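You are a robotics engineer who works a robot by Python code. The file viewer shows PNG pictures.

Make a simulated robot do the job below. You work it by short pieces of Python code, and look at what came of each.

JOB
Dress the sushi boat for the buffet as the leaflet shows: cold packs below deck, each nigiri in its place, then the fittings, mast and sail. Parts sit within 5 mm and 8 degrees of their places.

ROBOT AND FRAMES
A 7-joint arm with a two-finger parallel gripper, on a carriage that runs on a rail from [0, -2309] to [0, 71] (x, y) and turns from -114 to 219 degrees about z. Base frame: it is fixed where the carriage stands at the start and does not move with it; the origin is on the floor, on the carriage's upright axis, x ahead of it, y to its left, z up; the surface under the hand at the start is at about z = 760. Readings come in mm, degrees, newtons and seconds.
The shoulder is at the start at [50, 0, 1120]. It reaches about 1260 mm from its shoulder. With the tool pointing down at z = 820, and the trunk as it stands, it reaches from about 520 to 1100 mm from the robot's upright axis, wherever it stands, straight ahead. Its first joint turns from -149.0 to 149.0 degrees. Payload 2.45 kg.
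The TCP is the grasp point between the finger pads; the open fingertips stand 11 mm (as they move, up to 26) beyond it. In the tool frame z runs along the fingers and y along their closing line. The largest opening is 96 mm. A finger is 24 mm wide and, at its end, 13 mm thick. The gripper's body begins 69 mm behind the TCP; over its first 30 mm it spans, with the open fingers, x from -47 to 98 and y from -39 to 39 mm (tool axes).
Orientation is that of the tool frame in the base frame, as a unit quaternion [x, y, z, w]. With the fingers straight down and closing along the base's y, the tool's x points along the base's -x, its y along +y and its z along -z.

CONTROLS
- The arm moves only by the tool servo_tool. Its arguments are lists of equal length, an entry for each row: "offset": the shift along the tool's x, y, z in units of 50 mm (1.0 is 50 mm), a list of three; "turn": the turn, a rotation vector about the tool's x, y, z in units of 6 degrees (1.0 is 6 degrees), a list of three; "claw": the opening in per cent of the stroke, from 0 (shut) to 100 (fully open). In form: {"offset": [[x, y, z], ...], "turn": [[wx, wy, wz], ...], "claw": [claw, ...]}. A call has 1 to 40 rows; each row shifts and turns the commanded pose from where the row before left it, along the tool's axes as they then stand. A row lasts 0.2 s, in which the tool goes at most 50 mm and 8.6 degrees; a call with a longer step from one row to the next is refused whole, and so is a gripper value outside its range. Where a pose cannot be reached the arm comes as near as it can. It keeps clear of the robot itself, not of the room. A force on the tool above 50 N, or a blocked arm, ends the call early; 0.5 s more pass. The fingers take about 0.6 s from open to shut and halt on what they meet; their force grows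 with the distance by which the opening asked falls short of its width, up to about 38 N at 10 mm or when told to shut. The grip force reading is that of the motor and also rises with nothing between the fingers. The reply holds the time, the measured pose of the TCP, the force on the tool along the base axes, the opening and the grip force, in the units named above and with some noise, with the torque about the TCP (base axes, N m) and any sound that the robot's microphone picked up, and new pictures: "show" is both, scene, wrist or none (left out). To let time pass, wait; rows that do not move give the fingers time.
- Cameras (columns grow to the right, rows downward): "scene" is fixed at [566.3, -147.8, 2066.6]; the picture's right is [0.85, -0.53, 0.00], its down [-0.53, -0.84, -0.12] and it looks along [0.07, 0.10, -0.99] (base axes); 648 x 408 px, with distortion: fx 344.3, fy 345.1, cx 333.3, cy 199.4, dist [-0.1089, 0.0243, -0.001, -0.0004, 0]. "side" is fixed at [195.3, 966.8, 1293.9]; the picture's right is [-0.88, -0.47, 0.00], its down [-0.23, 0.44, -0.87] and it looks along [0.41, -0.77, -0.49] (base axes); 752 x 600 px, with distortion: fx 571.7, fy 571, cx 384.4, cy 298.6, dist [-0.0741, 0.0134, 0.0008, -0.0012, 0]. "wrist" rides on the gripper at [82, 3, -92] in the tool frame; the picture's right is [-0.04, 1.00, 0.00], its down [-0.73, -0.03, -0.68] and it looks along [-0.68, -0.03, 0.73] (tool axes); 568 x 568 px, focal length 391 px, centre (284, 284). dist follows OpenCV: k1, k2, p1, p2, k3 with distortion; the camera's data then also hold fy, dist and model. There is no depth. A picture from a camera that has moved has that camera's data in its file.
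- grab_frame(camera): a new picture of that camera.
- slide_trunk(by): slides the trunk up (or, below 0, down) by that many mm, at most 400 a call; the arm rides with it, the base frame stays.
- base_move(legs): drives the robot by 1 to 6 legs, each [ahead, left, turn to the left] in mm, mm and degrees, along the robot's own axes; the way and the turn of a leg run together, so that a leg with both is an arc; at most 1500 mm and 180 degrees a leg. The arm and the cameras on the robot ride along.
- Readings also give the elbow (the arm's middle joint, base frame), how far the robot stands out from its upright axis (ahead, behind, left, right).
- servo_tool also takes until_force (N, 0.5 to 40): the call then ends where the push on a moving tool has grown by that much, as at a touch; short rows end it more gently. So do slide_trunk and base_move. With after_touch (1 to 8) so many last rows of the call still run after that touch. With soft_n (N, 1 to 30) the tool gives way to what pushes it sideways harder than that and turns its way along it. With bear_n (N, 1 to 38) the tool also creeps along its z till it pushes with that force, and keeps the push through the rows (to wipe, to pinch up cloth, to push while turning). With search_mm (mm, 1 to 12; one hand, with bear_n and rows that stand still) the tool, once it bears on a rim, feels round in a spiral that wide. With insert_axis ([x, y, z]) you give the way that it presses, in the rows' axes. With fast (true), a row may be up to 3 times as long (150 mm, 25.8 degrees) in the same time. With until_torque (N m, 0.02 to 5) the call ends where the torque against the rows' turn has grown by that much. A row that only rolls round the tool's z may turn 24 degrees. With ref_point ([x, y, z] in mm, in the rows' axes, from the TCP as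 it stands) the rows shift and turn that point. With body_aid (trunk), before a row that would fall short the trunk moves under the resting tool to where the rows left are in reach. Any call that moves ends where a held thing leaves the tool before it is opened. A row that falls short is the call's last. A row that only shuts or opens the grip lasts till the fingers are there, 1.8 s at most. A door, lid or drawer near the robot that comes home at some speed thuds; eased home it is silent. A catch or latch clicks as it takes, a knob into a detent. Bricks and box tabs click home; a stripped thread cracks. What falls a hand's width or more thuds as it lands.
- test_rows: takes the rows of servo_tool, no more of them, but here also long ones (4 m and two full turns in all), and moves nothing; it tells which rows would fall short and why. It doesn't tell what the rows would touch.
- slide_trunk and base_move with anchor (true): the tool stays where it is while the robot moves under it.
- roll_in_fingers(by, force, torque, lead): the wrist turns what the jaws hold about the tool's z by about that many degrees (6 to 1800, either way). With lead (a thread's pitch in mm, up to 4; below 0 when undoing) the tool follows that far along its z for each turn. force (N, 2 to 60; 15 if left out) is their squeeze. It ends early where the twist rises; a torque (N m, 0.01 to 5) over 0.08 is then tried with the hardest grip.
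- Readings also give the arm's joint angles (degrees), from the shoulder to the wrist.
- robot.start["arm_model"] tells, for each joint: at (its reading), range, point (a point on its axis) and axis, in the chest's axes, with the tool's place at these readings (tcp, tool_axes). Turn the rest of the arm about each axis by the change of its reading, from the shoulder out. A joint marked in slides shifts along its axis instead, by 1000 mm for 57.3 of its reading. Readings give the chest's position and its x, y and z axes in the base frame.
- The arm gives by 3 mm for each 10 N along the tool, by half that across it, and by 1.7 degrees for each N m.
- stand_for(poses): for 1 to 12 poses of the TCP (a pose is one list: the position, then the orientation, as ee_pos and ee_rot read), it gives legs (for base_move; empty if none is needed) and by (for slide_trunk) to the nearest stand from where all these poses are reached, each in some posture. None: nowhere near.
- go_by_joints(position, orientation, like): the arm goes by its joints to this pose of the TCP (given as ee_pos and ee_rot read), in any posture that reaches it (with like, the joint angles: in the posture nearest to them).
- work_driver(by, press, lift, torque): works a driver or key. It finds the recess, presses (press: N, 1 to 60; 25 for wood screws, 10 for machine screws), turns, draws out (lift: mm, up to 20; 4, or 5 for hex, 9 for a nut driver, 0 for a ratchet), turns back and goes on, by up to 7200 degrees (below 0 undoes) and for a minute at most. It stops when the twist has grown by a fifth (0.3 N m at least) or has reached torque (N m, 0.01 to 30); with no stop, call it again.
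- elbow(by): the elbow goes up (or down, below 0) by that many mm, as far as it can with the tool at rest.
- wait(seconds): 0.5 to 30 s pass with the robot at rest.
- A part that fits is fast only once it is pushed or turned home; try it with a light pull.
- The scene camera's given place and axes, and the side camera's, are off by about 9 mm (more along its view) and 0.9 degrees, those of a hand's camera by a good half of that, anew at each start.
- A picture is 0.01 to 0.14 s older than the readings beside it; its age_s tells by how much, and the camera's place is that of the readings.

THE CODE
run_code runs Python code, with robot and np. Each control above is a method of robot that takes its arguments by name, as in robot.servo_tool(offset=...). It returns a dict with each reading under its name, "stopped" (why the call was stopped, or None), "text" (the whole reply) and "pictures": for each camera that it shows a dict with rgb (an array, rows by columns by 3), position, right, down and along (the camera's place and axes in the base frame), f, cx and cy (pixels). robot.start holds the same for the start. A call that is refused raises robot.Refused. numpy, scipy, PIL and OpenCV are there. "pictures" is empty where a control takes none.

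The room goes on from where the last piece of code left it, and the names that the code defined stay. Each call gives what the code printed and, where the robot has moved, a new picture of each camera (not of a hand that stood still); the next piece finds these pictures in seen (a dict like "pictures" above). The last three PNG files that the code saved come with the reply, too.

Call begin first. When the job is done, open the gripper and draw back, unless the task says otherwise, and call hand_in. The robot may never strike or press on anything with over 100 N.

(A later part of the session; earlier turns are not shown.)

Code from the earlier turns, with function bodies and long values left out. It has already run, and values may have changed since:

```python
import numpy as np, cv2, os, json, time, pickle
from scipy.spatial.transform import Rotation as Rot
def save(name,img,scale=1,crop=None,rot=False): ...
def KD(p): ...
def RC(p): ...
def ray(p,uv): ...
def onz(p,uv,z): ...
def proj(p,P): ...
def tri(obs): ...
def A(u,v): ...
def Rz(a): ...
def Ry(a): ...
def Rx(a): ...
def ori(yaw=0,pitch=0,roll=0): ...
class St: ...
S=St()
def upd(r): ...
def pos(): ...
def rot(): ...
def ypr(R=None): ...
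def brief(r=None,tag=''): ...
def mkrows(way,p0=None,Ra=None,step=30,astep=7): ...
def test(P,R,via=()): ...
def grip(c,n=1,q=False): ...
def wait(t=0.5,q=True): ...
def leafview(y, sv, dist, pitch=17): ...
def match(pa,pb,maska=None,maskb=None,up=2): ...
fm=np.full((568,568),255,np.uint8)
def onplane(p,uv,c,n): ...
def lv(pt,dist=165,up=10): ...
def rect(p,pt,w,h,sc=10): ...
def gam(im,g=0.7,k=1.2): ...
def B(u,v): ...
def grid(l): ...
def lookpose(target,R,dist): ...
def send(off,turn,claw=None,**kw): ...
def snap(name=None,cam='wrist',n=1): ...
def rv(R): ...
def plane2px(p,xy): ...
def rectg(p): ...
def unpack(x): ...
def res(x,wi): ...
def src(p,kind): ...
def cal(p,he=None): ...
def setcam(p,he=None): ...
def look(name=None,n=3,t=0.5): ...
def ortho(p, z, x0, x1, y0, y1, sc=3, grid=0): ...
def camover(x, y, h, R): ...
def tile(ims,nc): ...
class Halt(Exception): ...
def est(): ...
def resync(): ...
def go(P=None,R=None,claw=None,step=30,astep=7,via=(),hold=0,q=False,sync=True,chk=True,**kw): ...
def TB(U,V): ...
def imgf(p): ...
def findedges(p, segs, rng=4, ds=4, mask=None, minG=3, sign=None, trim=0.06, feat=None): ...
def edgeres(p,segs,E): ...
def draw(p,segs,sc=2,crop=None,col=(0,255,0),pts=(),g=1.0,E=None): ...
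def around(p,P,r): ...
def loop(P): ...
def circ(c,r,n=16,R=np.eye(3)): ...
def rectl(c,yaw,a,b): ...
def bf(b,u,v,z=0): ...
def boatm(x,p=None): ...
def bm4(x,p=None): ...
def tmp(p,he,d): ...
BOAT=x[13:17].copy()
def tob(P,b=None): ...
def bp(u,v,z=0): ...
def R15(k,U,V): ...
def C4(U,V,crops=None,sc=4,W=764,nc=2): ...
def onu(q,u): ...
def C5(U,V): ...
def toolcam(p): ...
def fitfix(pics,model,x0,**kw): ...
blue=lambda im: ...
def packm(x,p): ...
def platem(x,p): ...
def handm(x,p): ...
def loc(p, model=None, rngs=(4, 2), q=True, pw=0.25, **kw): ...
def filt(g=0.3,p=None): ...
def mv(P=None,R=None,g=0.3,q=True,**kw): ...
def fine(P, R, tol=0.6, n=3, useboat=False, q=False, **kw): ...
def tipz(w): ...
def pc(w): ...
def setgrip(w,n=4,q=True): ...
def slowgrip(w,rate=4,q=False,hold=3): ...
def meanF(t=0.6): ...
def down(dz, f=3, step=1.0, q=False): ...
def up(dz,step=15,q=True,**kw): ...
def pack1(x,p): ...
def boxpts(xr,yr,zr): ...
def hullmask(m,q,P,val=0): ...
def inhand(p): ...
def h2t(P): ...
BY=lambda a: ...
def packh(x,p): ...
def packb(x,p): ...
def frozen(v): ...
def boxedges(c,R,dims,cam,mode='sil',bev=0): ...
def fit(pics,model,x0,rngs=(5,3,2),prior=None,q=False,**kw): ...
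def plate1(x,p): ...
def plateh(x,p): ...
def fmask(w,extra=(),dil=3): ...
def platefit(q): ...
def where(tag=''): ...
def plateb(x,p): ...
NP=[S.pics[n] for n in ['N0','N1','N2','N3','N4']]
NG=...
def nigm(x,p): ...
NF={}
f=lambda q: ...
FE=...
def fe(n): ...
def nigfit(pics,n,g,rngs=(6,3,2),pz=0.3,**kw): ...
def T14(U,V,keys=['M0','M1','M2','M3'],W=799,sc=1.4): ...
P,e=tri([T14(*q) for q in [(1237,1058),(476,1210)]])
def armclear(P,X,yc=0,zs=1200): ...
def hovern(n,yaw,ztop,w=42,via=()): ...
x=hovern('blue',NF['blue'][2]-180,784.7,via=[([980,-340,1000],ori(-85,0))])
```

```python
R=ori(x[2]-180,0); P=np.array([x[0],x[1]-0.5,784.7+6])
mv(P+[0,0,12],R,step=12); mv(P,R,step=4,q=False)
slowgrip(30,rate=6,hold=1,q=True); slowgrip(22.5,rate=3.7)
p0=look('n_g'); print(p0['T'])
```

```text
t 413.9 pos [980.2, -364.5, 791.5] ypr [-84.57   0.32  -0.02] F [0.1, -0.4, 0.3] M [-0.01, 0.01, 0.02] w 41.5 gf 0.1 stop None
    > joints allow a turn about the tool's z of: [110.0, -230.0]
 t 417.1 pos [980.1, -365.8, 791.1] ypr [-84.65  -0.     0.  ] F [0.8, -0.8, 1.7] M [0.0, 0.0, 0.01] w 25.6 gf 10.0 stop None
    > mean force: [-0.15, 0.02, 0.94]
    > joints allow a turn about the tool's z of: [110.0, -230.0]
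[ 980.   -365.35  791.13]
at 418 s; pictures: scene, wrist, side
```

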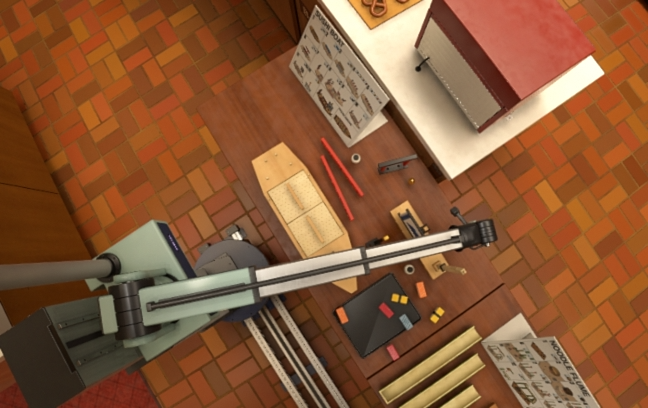

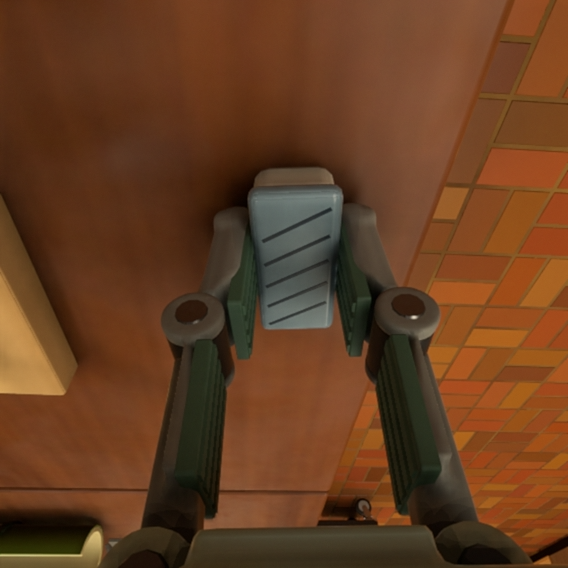

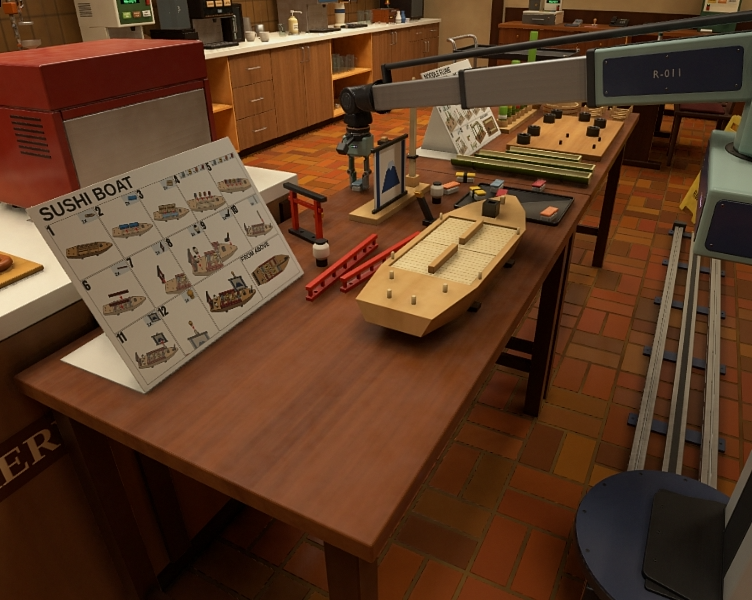

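```python
def nighand(n,p=None):
    q=inhand(p or look()); q['mask']=False
    return nigfit([q],n,[0,0,0,-6.3],pz=2,rngs=(8,4,2))
def alignn(n,u,v,via=(),yaw=0):
    mv(bp(u,v,80),BY(yaw),via=via,step=30)
    H=nighand(n); R=BY(yaw-H[2]); t=bp(u,v,-4.9+25-H[3])-Rz(BOAT[2]+yaw)@[H[0],H[1],0]
    S.mask=fmask(26,[boxpts([-29,29],[-14,14],[4,32])])
    p=fine(t+[0,0,14],R,useboat=True,step=12,tol=0.7,n=2); print('d',p['d'],len(p['E']),'nigiri at',tob(p['T']+Rz(BOAT[2]+yaw)@[H[0],H[1],0]))
    return t,R
H0=nighand('blue',p0)
up(10,step=4); up(60); H=nighand('blue'); brief()
t,R=alignn('blue',-105,42,via=[([980,-355,1005],S.cR),([900,-170,1005],ori(-60,0)),([680,50,950],ori(-10,0))])
```

```text
fit [ 0.06 -0.25 -0.02 -6.4  54.05 25.19] n [55] med 0.15 rms 0.39
fit [ 0.03 -0.26 -0.01 -6.39 54.   25.14] n [54] med 0.15 rms 0.4
 t 420.4 pos [979.3, -364.5, 859.1] ypr [-84.65  -0.     0.  ] F [0.3, -0.1, -0.3] M [0.0, -0.01, 0.02] w 25.6 gf 9.4 stop None
    > mean force: [-0.14, 0.25, -0.32]
fit [ 0.24 -0.32 -0.01 -6.38 53.92 25.15] n [53] med 0.16 rms 0.53
fine err [-0.69  0.05 -0.19] [-0.14 -0.07 -0.14] tries 2
d [-1.82  0.32 -0.37  0.02  0.03  0.04] 68 nigiri at [-105.04   41.31   40.29]
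at 431 s; pictures: scene, wrist, side
```

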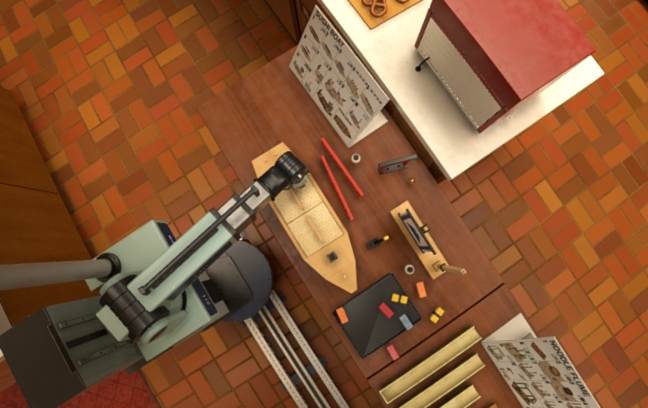

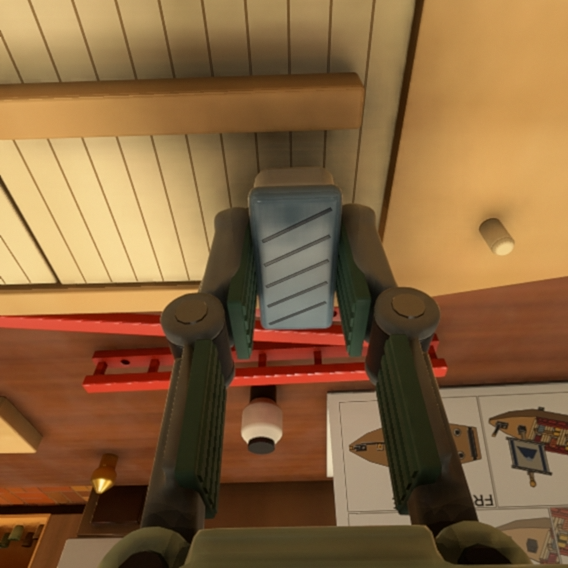

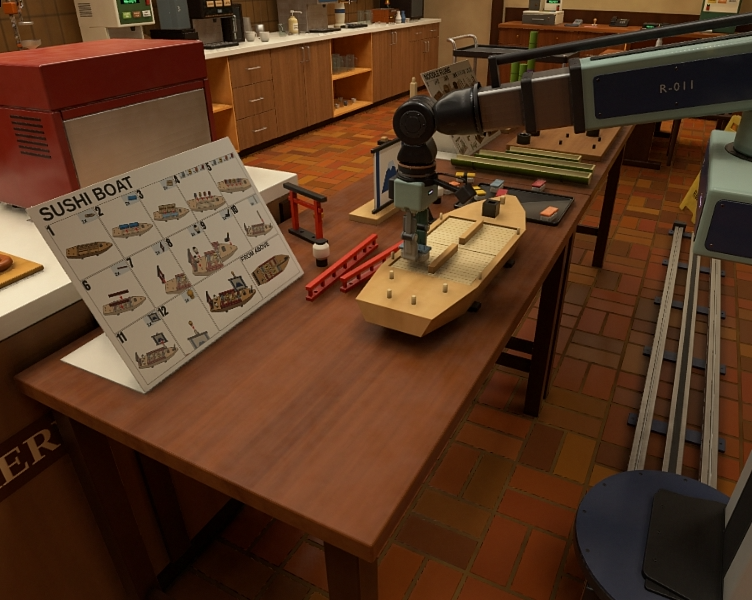

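```python
def setn(n,u,v):
    mv(S.cp+[0,0,-10],S.cR,step=4,g=0)
    r=down(9,f=1.8,step=0.7,q=True); print('touch' if r['stopped'] else 'NO TOUCH',tob(est()[0]),meanF())
    slowgrip(38,rate=4,q=True); up(12,step=4); up(40,step=12)
    p=look(); p['mask']=fmask(38); p2=loc(p)
    P=bp(u,v,20); out=[]
    for pp in (p,p2):
        x=nigfit([pp],n,[P[0],P[1],BOAT[2],P[2]],pz=2,q=True); out.append(np.r_[tob([x[0],x[1],x[3]]),x[2]-BOAT[2]])
    print('placed',n,out)
    save('a.png',draw(p2,nigm(x,p2),2))
_brief=brief
def brief(r=None,tag=''):
    r=r or S.last
    print(tag,'t',r['time'],'pos',r['ee_pos'],'ypr',ypr(Rot.from_quat(r['ee_rot']).as_matrix()),'F',r['force'],'M',r['moment'],'w',r['grip_width'],'gf',r['gripper_force'],'stop',(r['stopped'] or '')[:70])
    known=('time','ee_pos','ee_rot','force:','moment','grip_width','gripper_force','joint angles','elbow','trunk travel','robot x','stands out','chest','joints allow','stopped in row')
    for l in r['text'].split('\n'):
        if l.strip() and not l.startswith(known): print('    >',l)
setn('blue',-105,42)
```

```text
t 433.8 pos [583.6, 118.2, 856.4] ypr [-1.03  0.   -0.11] F [0.7, 1.0, 0.3] M [0.0, 0.0, 0.03] w 25.6 gf 9.7 stop stopped in row 6: the force on the tool changed by as much as was aske
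touch [-104.55   42.79   27.6 ] [-0.27 -0.06  0.36]
placed blue [array([-103.8 ,   44.01,   19.95,    0.23]), array([-104.2 ,   43.67,   19.95,    0.18])]
at 439 s; pictures: scene, wrist, side, a.png
```

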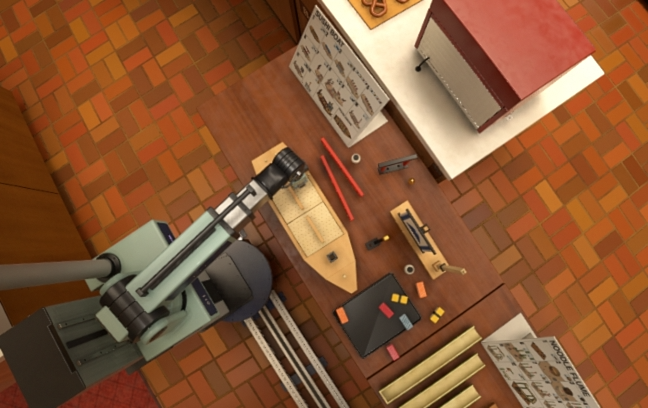

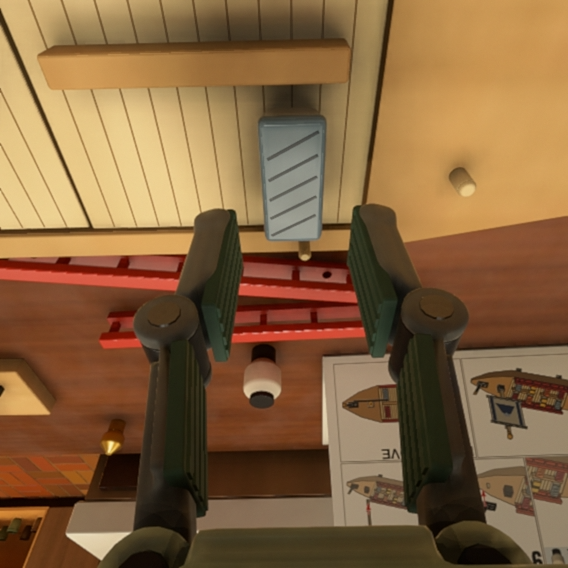

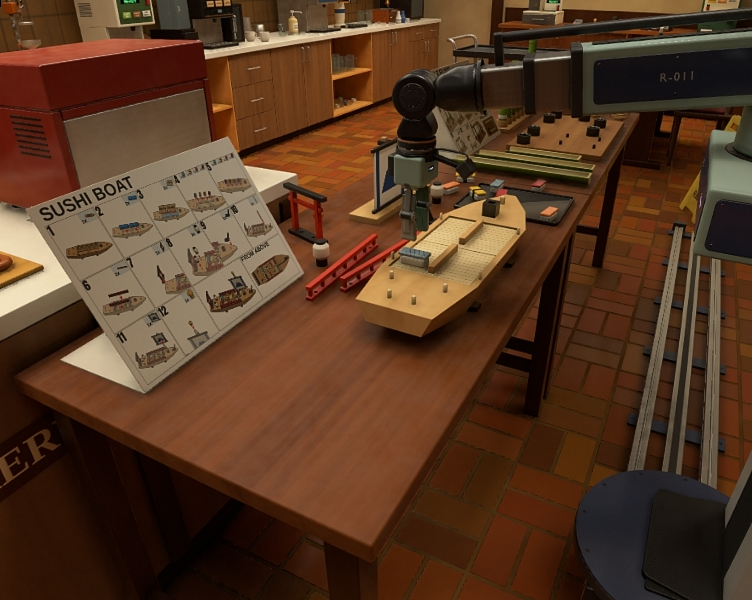

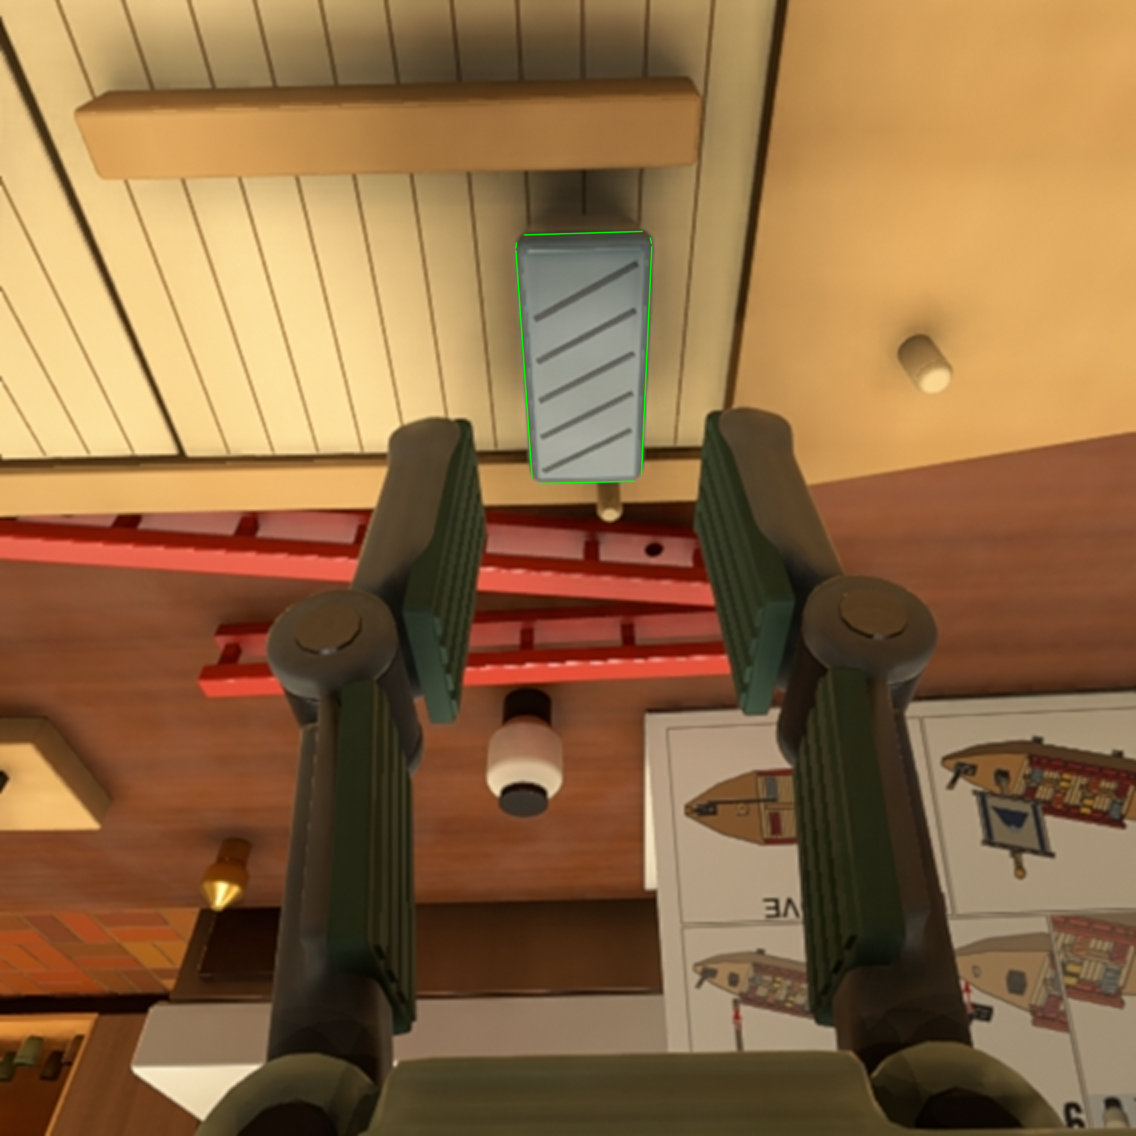

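```python
def grabn(n,x,yaw,ztop,ask=22.5):
    R=ori(yaw,0); P=np.array([x[0],x[1],ztop+6])
    mv(P+[0,0,12],R,step=12); mv(P,R,step=4)
    slowgrip(30,rate=6,hold=1,q=True); r=slowgrip(ask,rate=3.7)
    if not(23.5<r['grip_width']<29 and r['gripper_force']>4): raise Halt('grip?')
    up(10,step=4); up(50); H=nighand(n); return H
def alignn(n,u,v,via=(),yaw=0,h=80):
    mv(bp(u,v,h),BY(yaw),via=via,step=30)
    H=nighand(n); R=BY(yaw-H[2]); t=bp(u,v,-4.3+25-H[3])-Rz(BOAT[2]+yaw)@[H[0],H[1],0]
    if abs(H[0])>5 or abs(H[3]+6.3)>2.5 or S.last['grip_width']<23.5: raise Halt('hold changed')
    p=fine(t+[0,0,14],R,step=12,tol=0.8,n=2); print('nigiri at',tob(p['T']+Rz(BOAT[2]+yaw)@[H[0],H[1],0]))
    return t,R
x=hovern('tam',NF['tam'][2],784.7,via=[([600,0,930],ori(0,0)),([630,-500,930],ori(10,0))])
H=grabn('tam',x,x[2],784.7)
t,R=alignn('tam',-35,42,via=[([700,-550,920],S.cR),([620,-480,925],ori(5,0)),([600,-100,925],ori(0,0))])
```

```text
fine err [-0.32 -0.01 -0.84] [-0.2   0.26  0.05] tries 1
fit [ 740.08 -564.21   17.02  784.65   54.52   25.3 ] n [66] med 0.05 rms 0.18
 t 455.0 pos [739.6, -563.7, 791.3] ypr [17.02  0.03  0.23] F [-0.3, 0.3, -0.4] M [0.01, -0.01, 0.01] w 25.5 gf 9.4 stop 
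    > mean force: [0.08, 0.05, 0.26]
fit [ 0.94 -0.34  0.06 -6.38 54.77 25.29] n [64] med 0.14 rms 0.35
fit [ 0.96 -0.32 -0.04 -6.38 55.21 25.33] n [64] med 0.2 rms 0.4
fine err [0.23 0.26 0.33] [-0.1   0.27 -0.07] tries 2
nigiri at [-35.26  42.23  41.41]
at 469 s; pictures: scene, wrist, side, a.png
```

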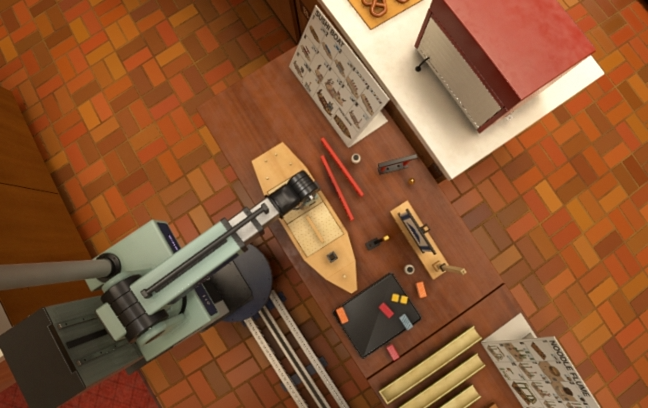

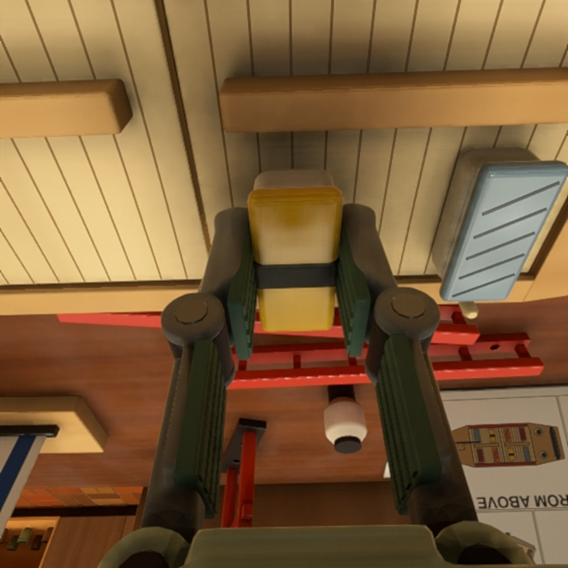

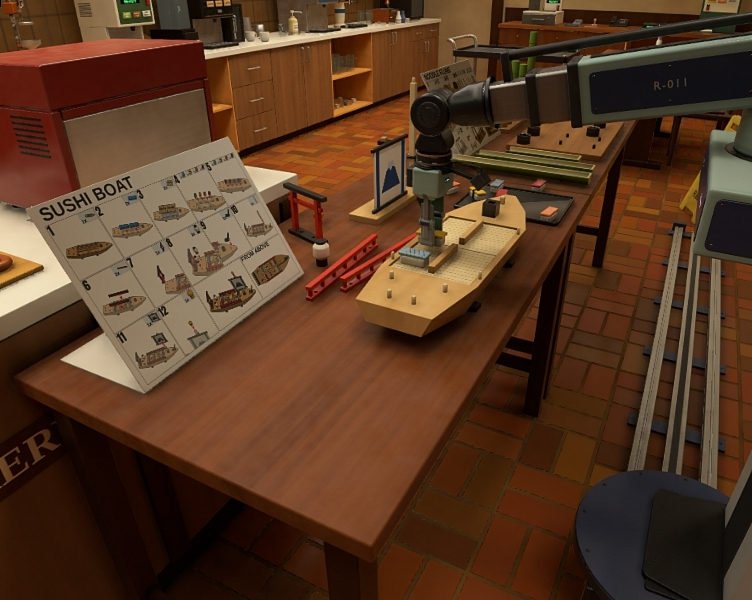

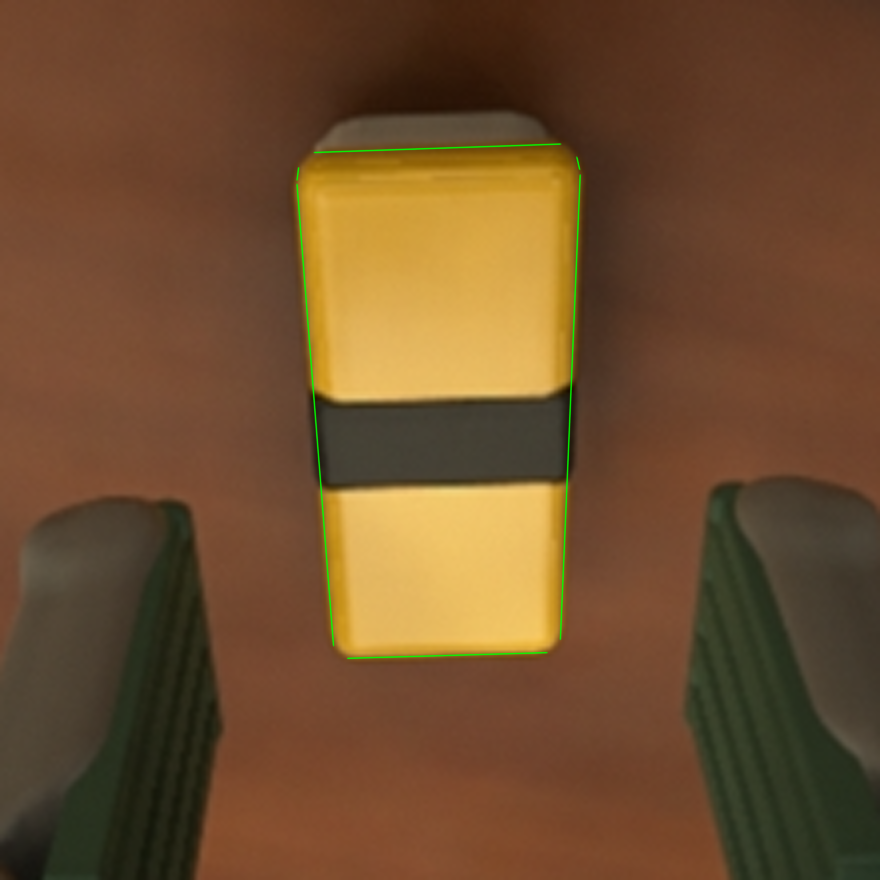

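```python
setn('tam',-35,42)
x=hovern('sal',NF['sal'][2],784.7,via=[([600,-100,930],ori(0,0)),([640,-450,930],ori(70,0)),([735,-456,900],ori(70,0))])
```

```text
t 472.1 pos [581.5, 47.6, 856.6] ypr [-1.03  0.23  0.  ] F [0.9, 0.1, -0.1] M [0.0, 0.01, 0.0] w 25.5 gf 9.0 stop stopped in row 10: the force on the tool changed by as much as was ask
touch [-34.31  41.42  26.91] [ 0.13 -0.04  0.4 ]
placed tam [array([-34.21,  42.7 ,  19.95,  -0.06]), array([-35.05,  42.7 ,  19.95,   0.01])]
fine err [ 1.62  0.6  -0.42] [-0.23 -0.23 -0.22] tries 1
fit [ 743.36 -454.99   70.44  784.65   54.44   25.5 ] n [76] med 0.11 rms 0.2
at 487 s; pictures: scene, wrist, side, a.png
```

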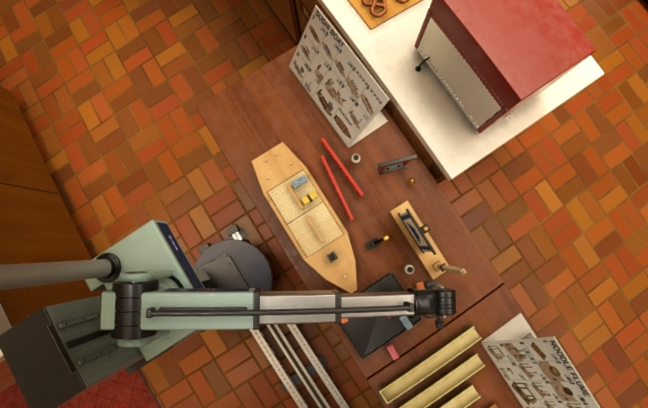

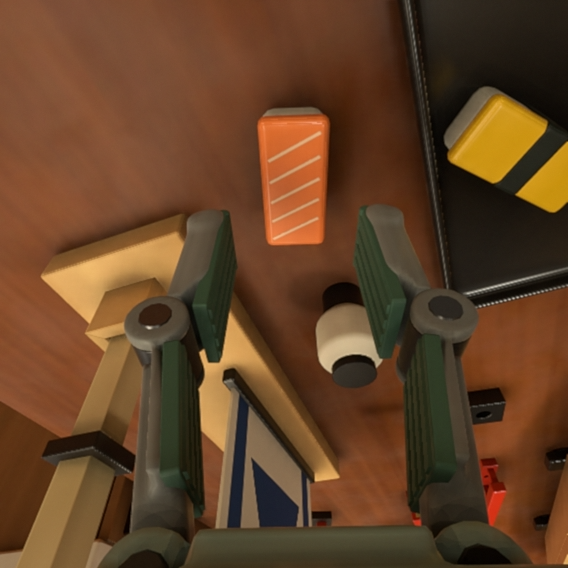

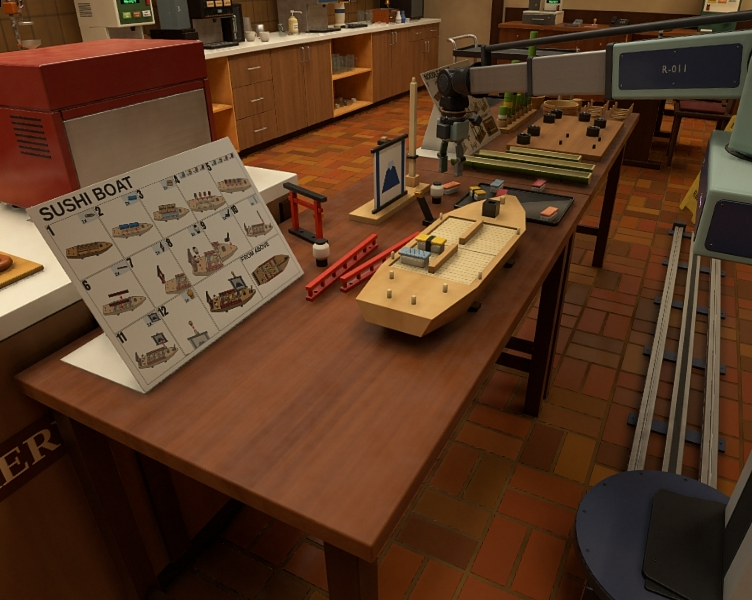

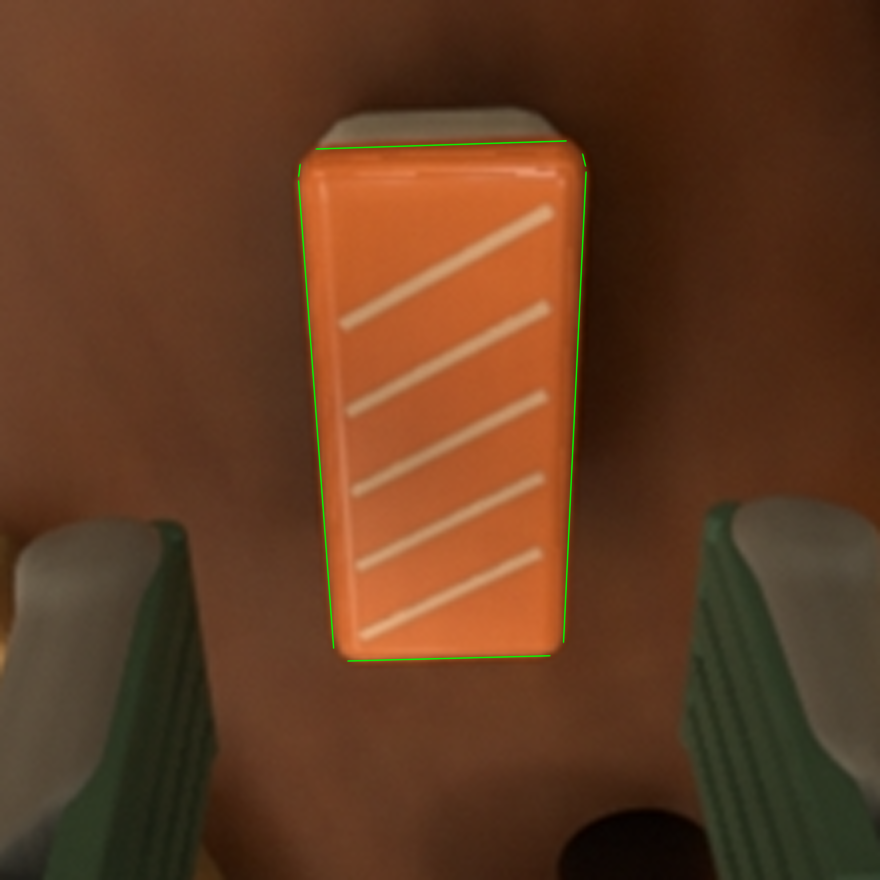

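```python
H=grabn('sal',x,x[2],784.7)
t,R=alignn('sal',35,42,via=[([720,-458,900],S.cR),([630,-440,925],ori(65,0)),([600,-150,925],ori(0,0))])
setn('sal',35,42)
x=hovern('tuna',NF['tuna'][2],784.7,via=[([590,-150,930],ori(0,0)),([540,-520,930],ori(86,0))])
```

```text
t 492.9 pos [744.4, -453.8, 791.1] ypr [70.62 -0.    0.  ] F [0.8, 0.5, -0.2] M [-0.01, 0.03, 0.0] w 25.7 gf 9.9 stop 
    > mean force: [-0.09, -0.07, 0.33]
fit [-1.44 -0.5  -0.23 -6.39 54.26 25.01] n [75] med 0.33 rms 0.6
fit [-1.54 -0.3   0.1  -6.39 54.92 25.18] n [69] med 0.23 rms 0.44
fine err [ 0.69  0.32 -0.28] [-0.23 -0.07 -0.41] tries 2
nigiri at [34.67 42.69 40.81]
 t 508.1 pos [581.8, -20.6, 857.0] ypr [-1.38  0.12 -0.23] F [-0.5, -0.1, 0.0] M [0.01, 0.02, 0.03] w 25.7 gf 9.7 stop stopped in row 7: the force on the tool changed by as much as was aske
touch [33.84 42.59 28.23] [-0.13  0.2   0.11]
placed sal [array([35.35, 42.31, 19.96, -0.29]), array([34.77, 42.16, 19.96, -0.22])]
fine err [-0.6  -0.26  0.07] [-0.2   0.12  0.35] tries 1
fit [ 529.51 -584.06   86.2   784.65   54.83   25.43] n [76] med 0.07 rms 0.22
at 522 s; pictures: scene, wrist, side, a.png
```

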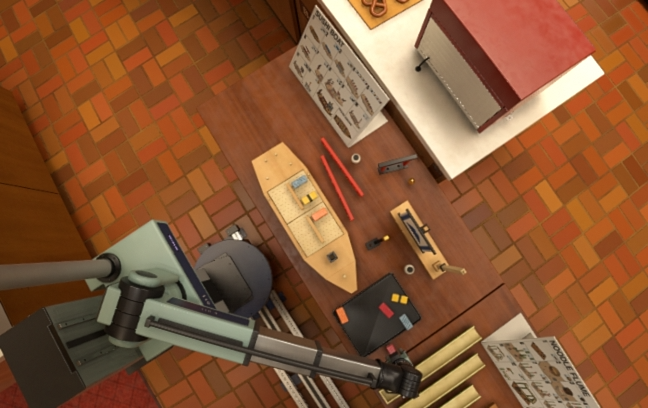

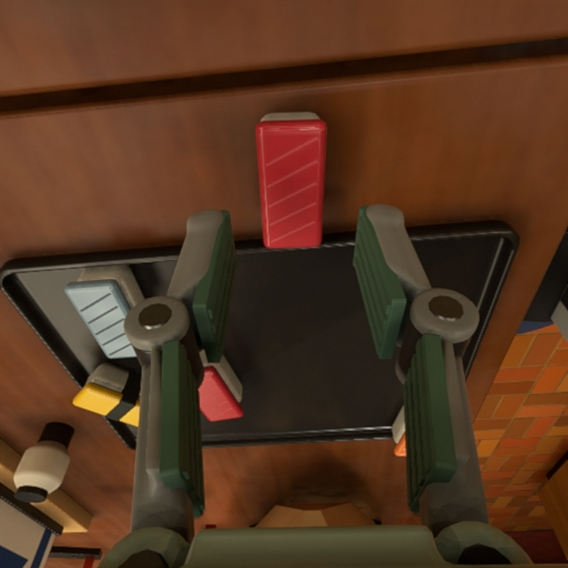

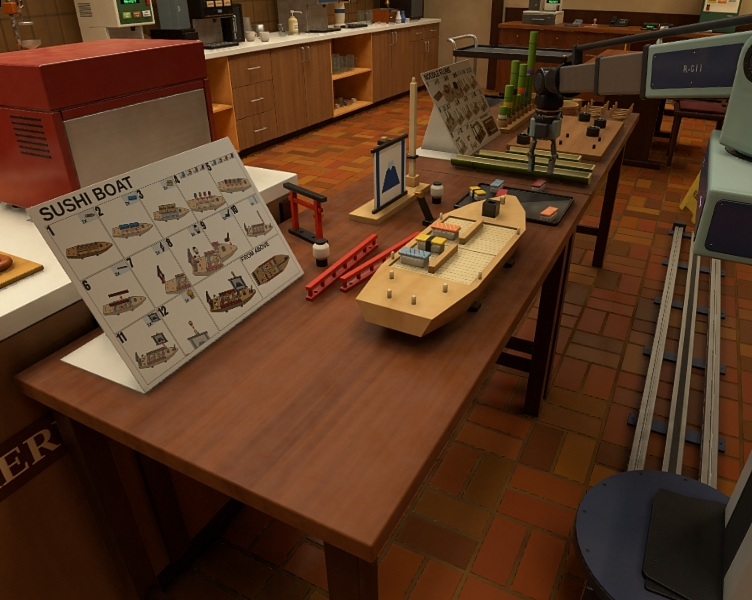

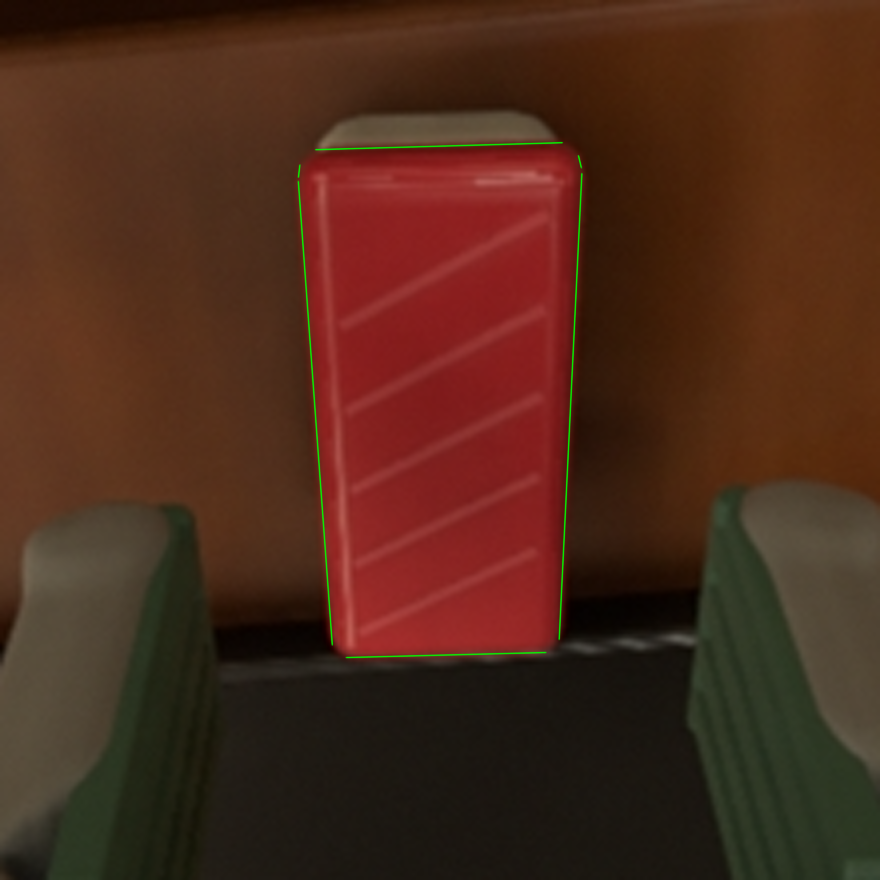

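```python
H=grabn('tuna',x,x[2],784.7)
t,R=alignn('tuna',105,42,via=[([535,-560,925],S.cR),([585,-250,925],ori(0,0))])
setn('tuna',105,42)
up(40)
R=ori(-90,-15); mv(camover(560,140,1080,R),R,claw=100,via=[([580,-50,980],ori(-20,0))]); p=look('row1'); p['mask']=fm; p=loc(p,q=False)
PL_={'blue':(-105,42),'tam':(-35,42),'sal':(35,42),'tuna':(105,42),'tunaT':(-105,-42),'salT':(-35,-42),'tamT':(35,-42),'blueT':(105,-42)}
def checkn(pics,keys):
    for n in keys:
        P=bp(*PL_[n],20.5); x=nigfit(pics,n,[P[0],P[1],BOAT[2],P[2]],pz=1,q=True,rngs=(4,2)); print(n,tob([x[0],x[1],x[3]])-[*PL_[n],0],'yaw %.1f'%(x[2]-BOAT[2]),x[4:],[len(E) for E in S.Es])
checkn([p],['blue','tam','sal','tuna'])
```

```text
t 527.5 pos [528.3, -583.5, 791.6] ypr [86.03  0.25 -0.07] F [-0.5, 0.3, 3.1] M [0.0, 0.01, 0.01] w 25.6 gf 9.7 stop 
    > mean force: [0.11, 0.2, 1.45]
fit [-0.96 -0.4  -0.02 -6.39 54.41 24.98] n [74] med 0.22 rms 0.34
fit [-0.92 -0.31  0.09 -6.38 54.21 24.95] n [74] med 0.18 rms 0.3
fine err [-0.65  0.61  1.  ] [-0.01  0.1  -0.22] tries 2
nigiri at [104.4   41.34  42.08]
 t 543.0 pos [580.9, -92.1, 856.3] ypr [-1.26 -0.    0.  ] F [-0.1, -0.4, -0.3] M [0.0, 0.0, -0.01] w 25.6 gf 9.5 stop stopped in row 7: the force on the tool changed by as much as was aske
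touch [104.53  42.78  27.64] [0.   0.19 0.61]
placed tuna [array([104.54,  42.26,  19.95,  -0.18]), array([104.24,  42.97,  19.95,  -0.14])]
loc d [-0.27 -0.04 -0.15 -0.68 -0.04  0.12] n 347 med 0.08
blue [ 0.95  1.22 20.38] yaw 0.0 [55.44 25.02] [78]
tam [ 0.33  0.4  20.37] yaw 0.3 [55.39 24.2 ] [67]
sal [ 0.04  0.07 20.36] yaw -0.2 [55.08 23.34] [76]
tuna [-0.01  0.42 20.36] yaw -0.2 [54.95 24.67] [74]
at 554 s; pictures: scene, wrist, side, a.png
```

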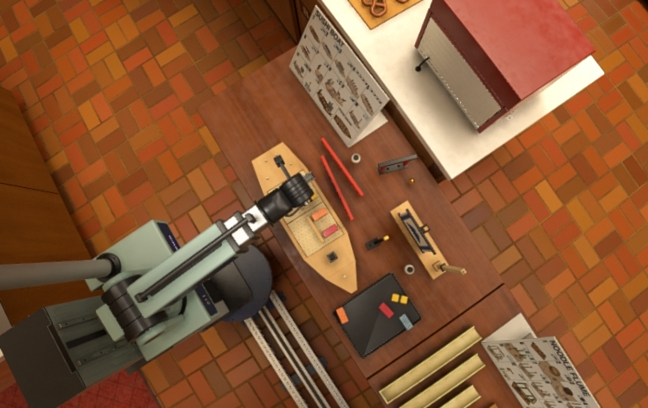

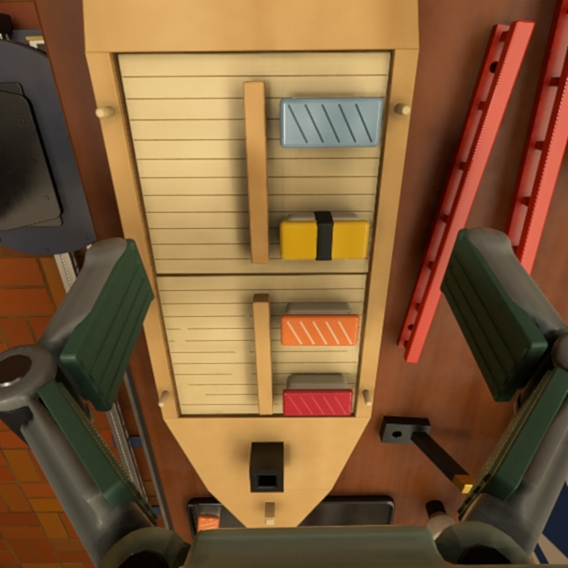

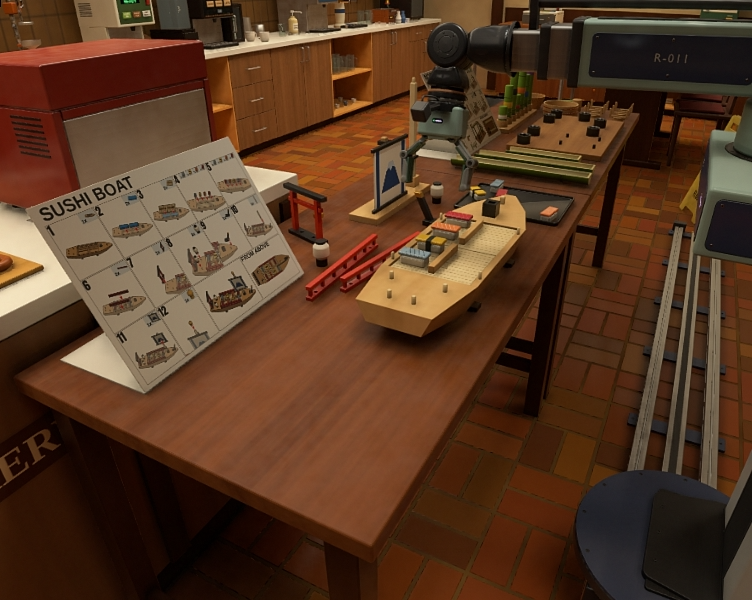

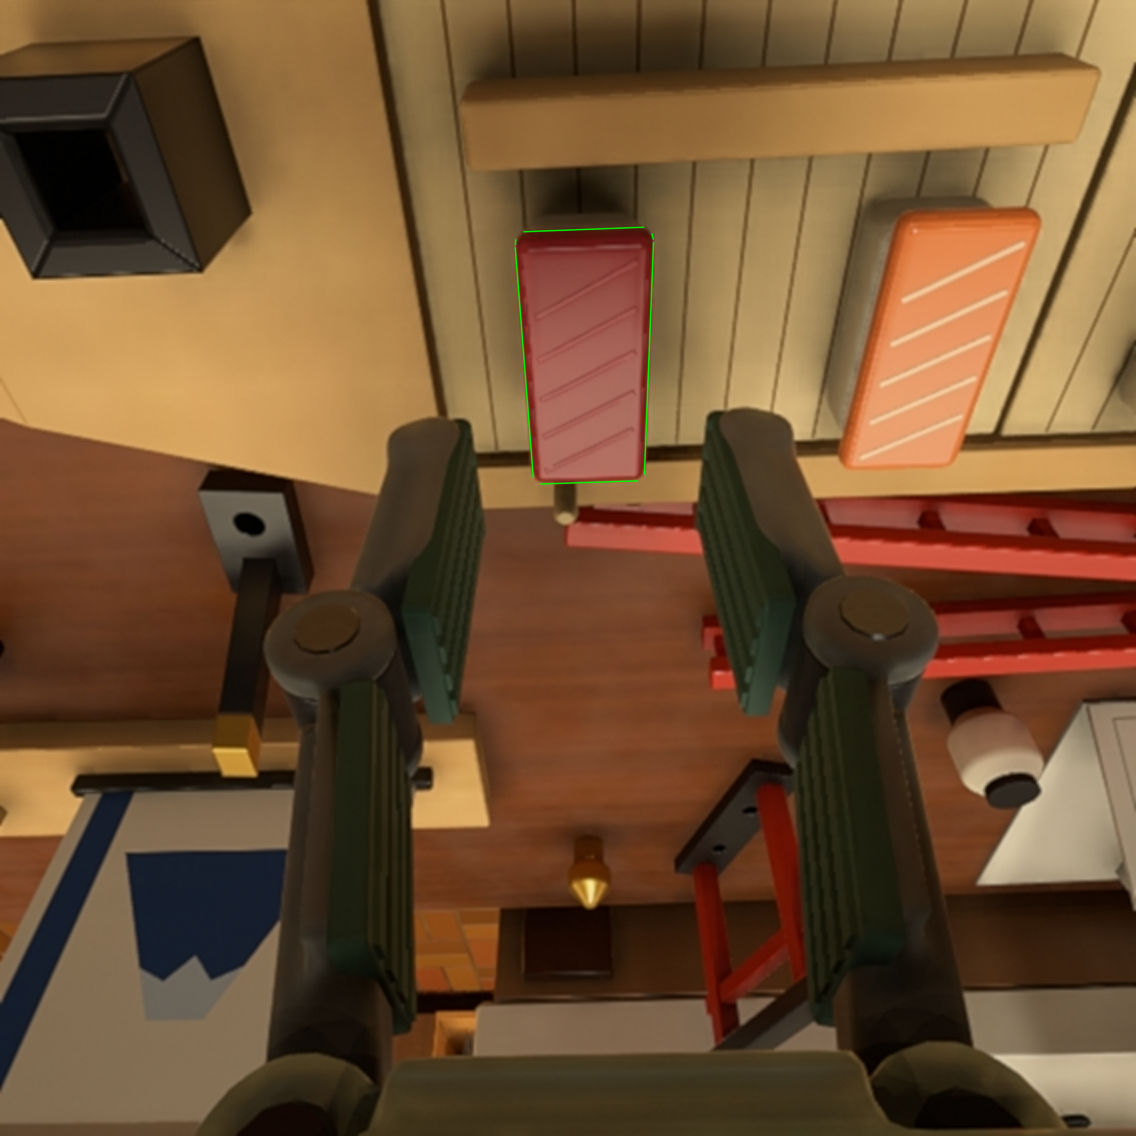

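```python
mv([580,60,1000],ori(0,0))
r=upd(robot.base_move(legs=[[0,-650,0]])); brief(r); print(r['robot x, y, heading'],r['chest position'],r['trunk travel left (down, up)'])
wait(0.5); resync(); print(S.cp,ypr(S.cR))
x=hovern('tunaT',NF['tunaT'][2],788.8,w=38)
```

```text
t 561.1 pos [579.8, -596.5, 998.7] ypr [ 0.57 -0.    0.  ] F [0.1, -0.3, -0.2] M [-0.02, 0.01, 0.02] w 95.6 gf 0.1 stop 
[-2.4, -663.5, 0.7] [0.9, -663.5, 1200.1] [-706.0, 4.0]
[ 579.39 -594.69  999.  ] [ 0.62  0.11 -0.16]
fine err [1.74 0.84 0.1 ] [-0.2   0.14  0.11] tries 1
fit [ 593.47 -443.76  -79.82  788.75   54.53   25.34] n [76] med 0.1 rms 0.19
at 568 s; pictures: scene, wrist, side, a.png
```

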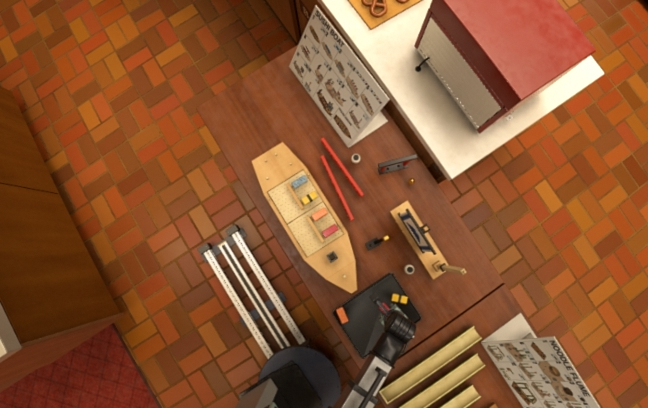

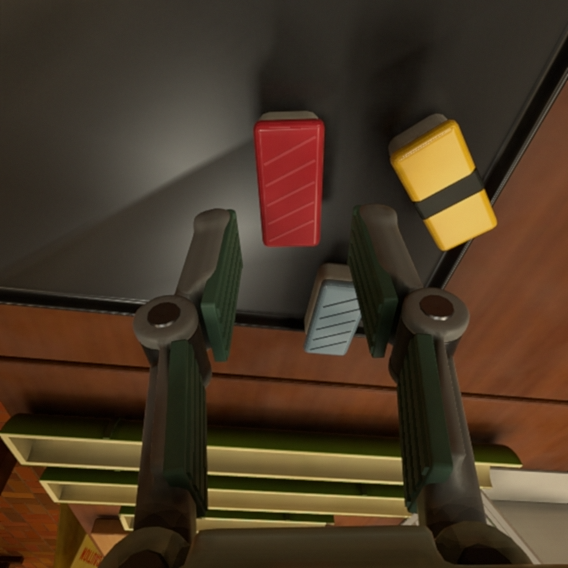

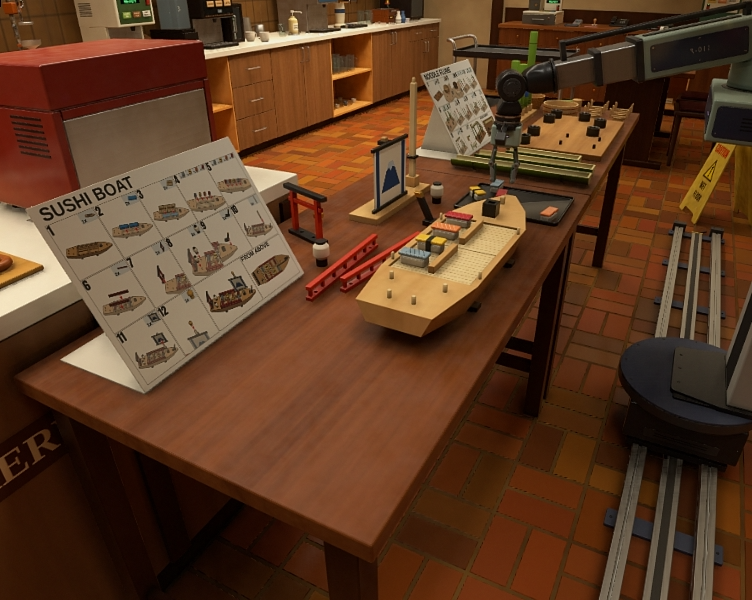

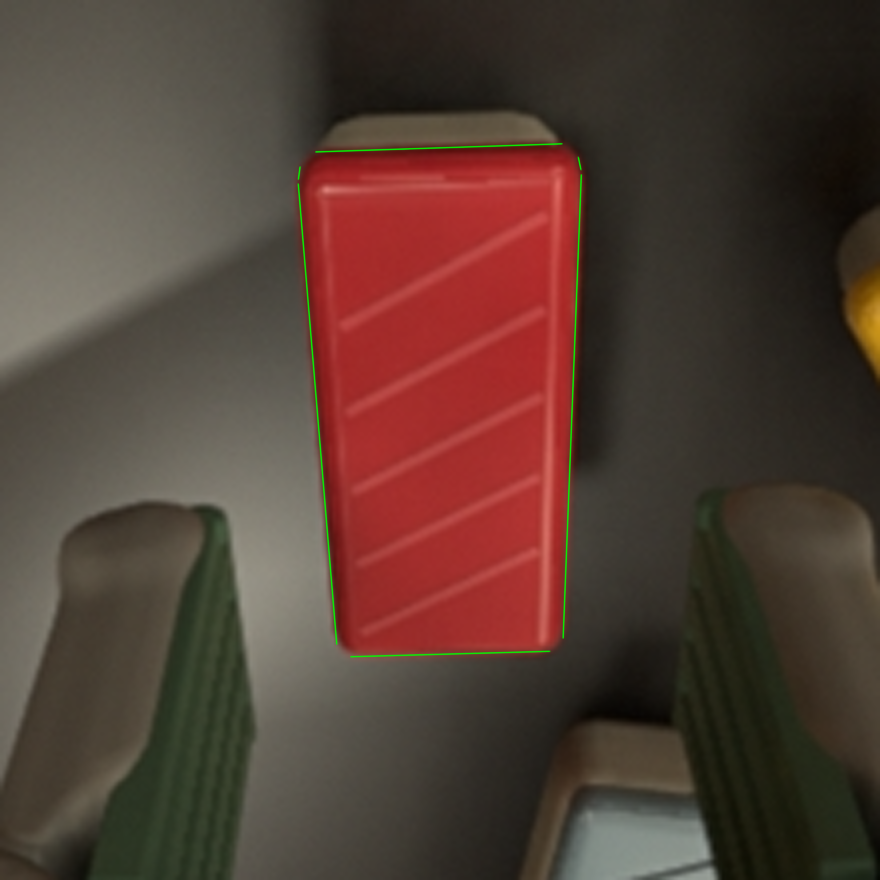

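```python
H=grabn('tunaT',x,x[2],788.8)
t,R=alignn('tunaT',-105,-42,via=[([590,-440,925],S.cR),([520,-150,930],ori(-20,0))])
setn('tunaT',-105,-42)
x=hovern('salT',NF['salT'][2]-180,788.8,w=36,via=[([500,100,935],ori(0,0)),([470,-300,935],ori(-90,0))])
```

```text
t 573.7 pos [591.9, -442.3, 795.2] ypr [-79.86   0.22  -0.26] F [0.2, -0.5, -0.2] M [0.01, 0.0, 0.0] w 25.7 gf 9.9 stop 
    > mean force: [0.16, 0.2, 0.21]
fit [ 0.49 -0.26 -0.09 -6.39 54.05 24.91] n [73] med 0.23 rms 0.36
fit [ 0.54 -0.33  0.04 -6.38 54.02 24.85] n [74] med 0.14 rms 0.29
fine err [ 0.28 -0.77 -0.33] [-0.16  0.15 -0.23] tries 2
nigiri at [-104.23  -41.71   40.75]
 t 589.6 pos [499.2, 119.6, 856.9] ypr [-1.15 -0.23 -0.23] F [0.4, -0.1, 0.4] M [0.0, -0.03, 0.01] w 25.7 gf 9.8 stop stopped in row 7: the force on the tool changed by as much as was aske
touch [-104.76  -42.     27.74] [-0.31  0.07  0.44]
placed tunaT [array([-105.79,  -37.67,   19.95,   -0.14]), array([-104.96,  -40.31,   19.96,   -0.19])]
fine err [-0.26  0.44  0.44] [ 0.09  0.24 -0.25] tries 1
fit [ 448.6  -369.57   80.71  788.75   54.48   25.73] n [76] med 0.09 rms 0.21
at 603 s; pictures: scene, wrist, side, a.png
```

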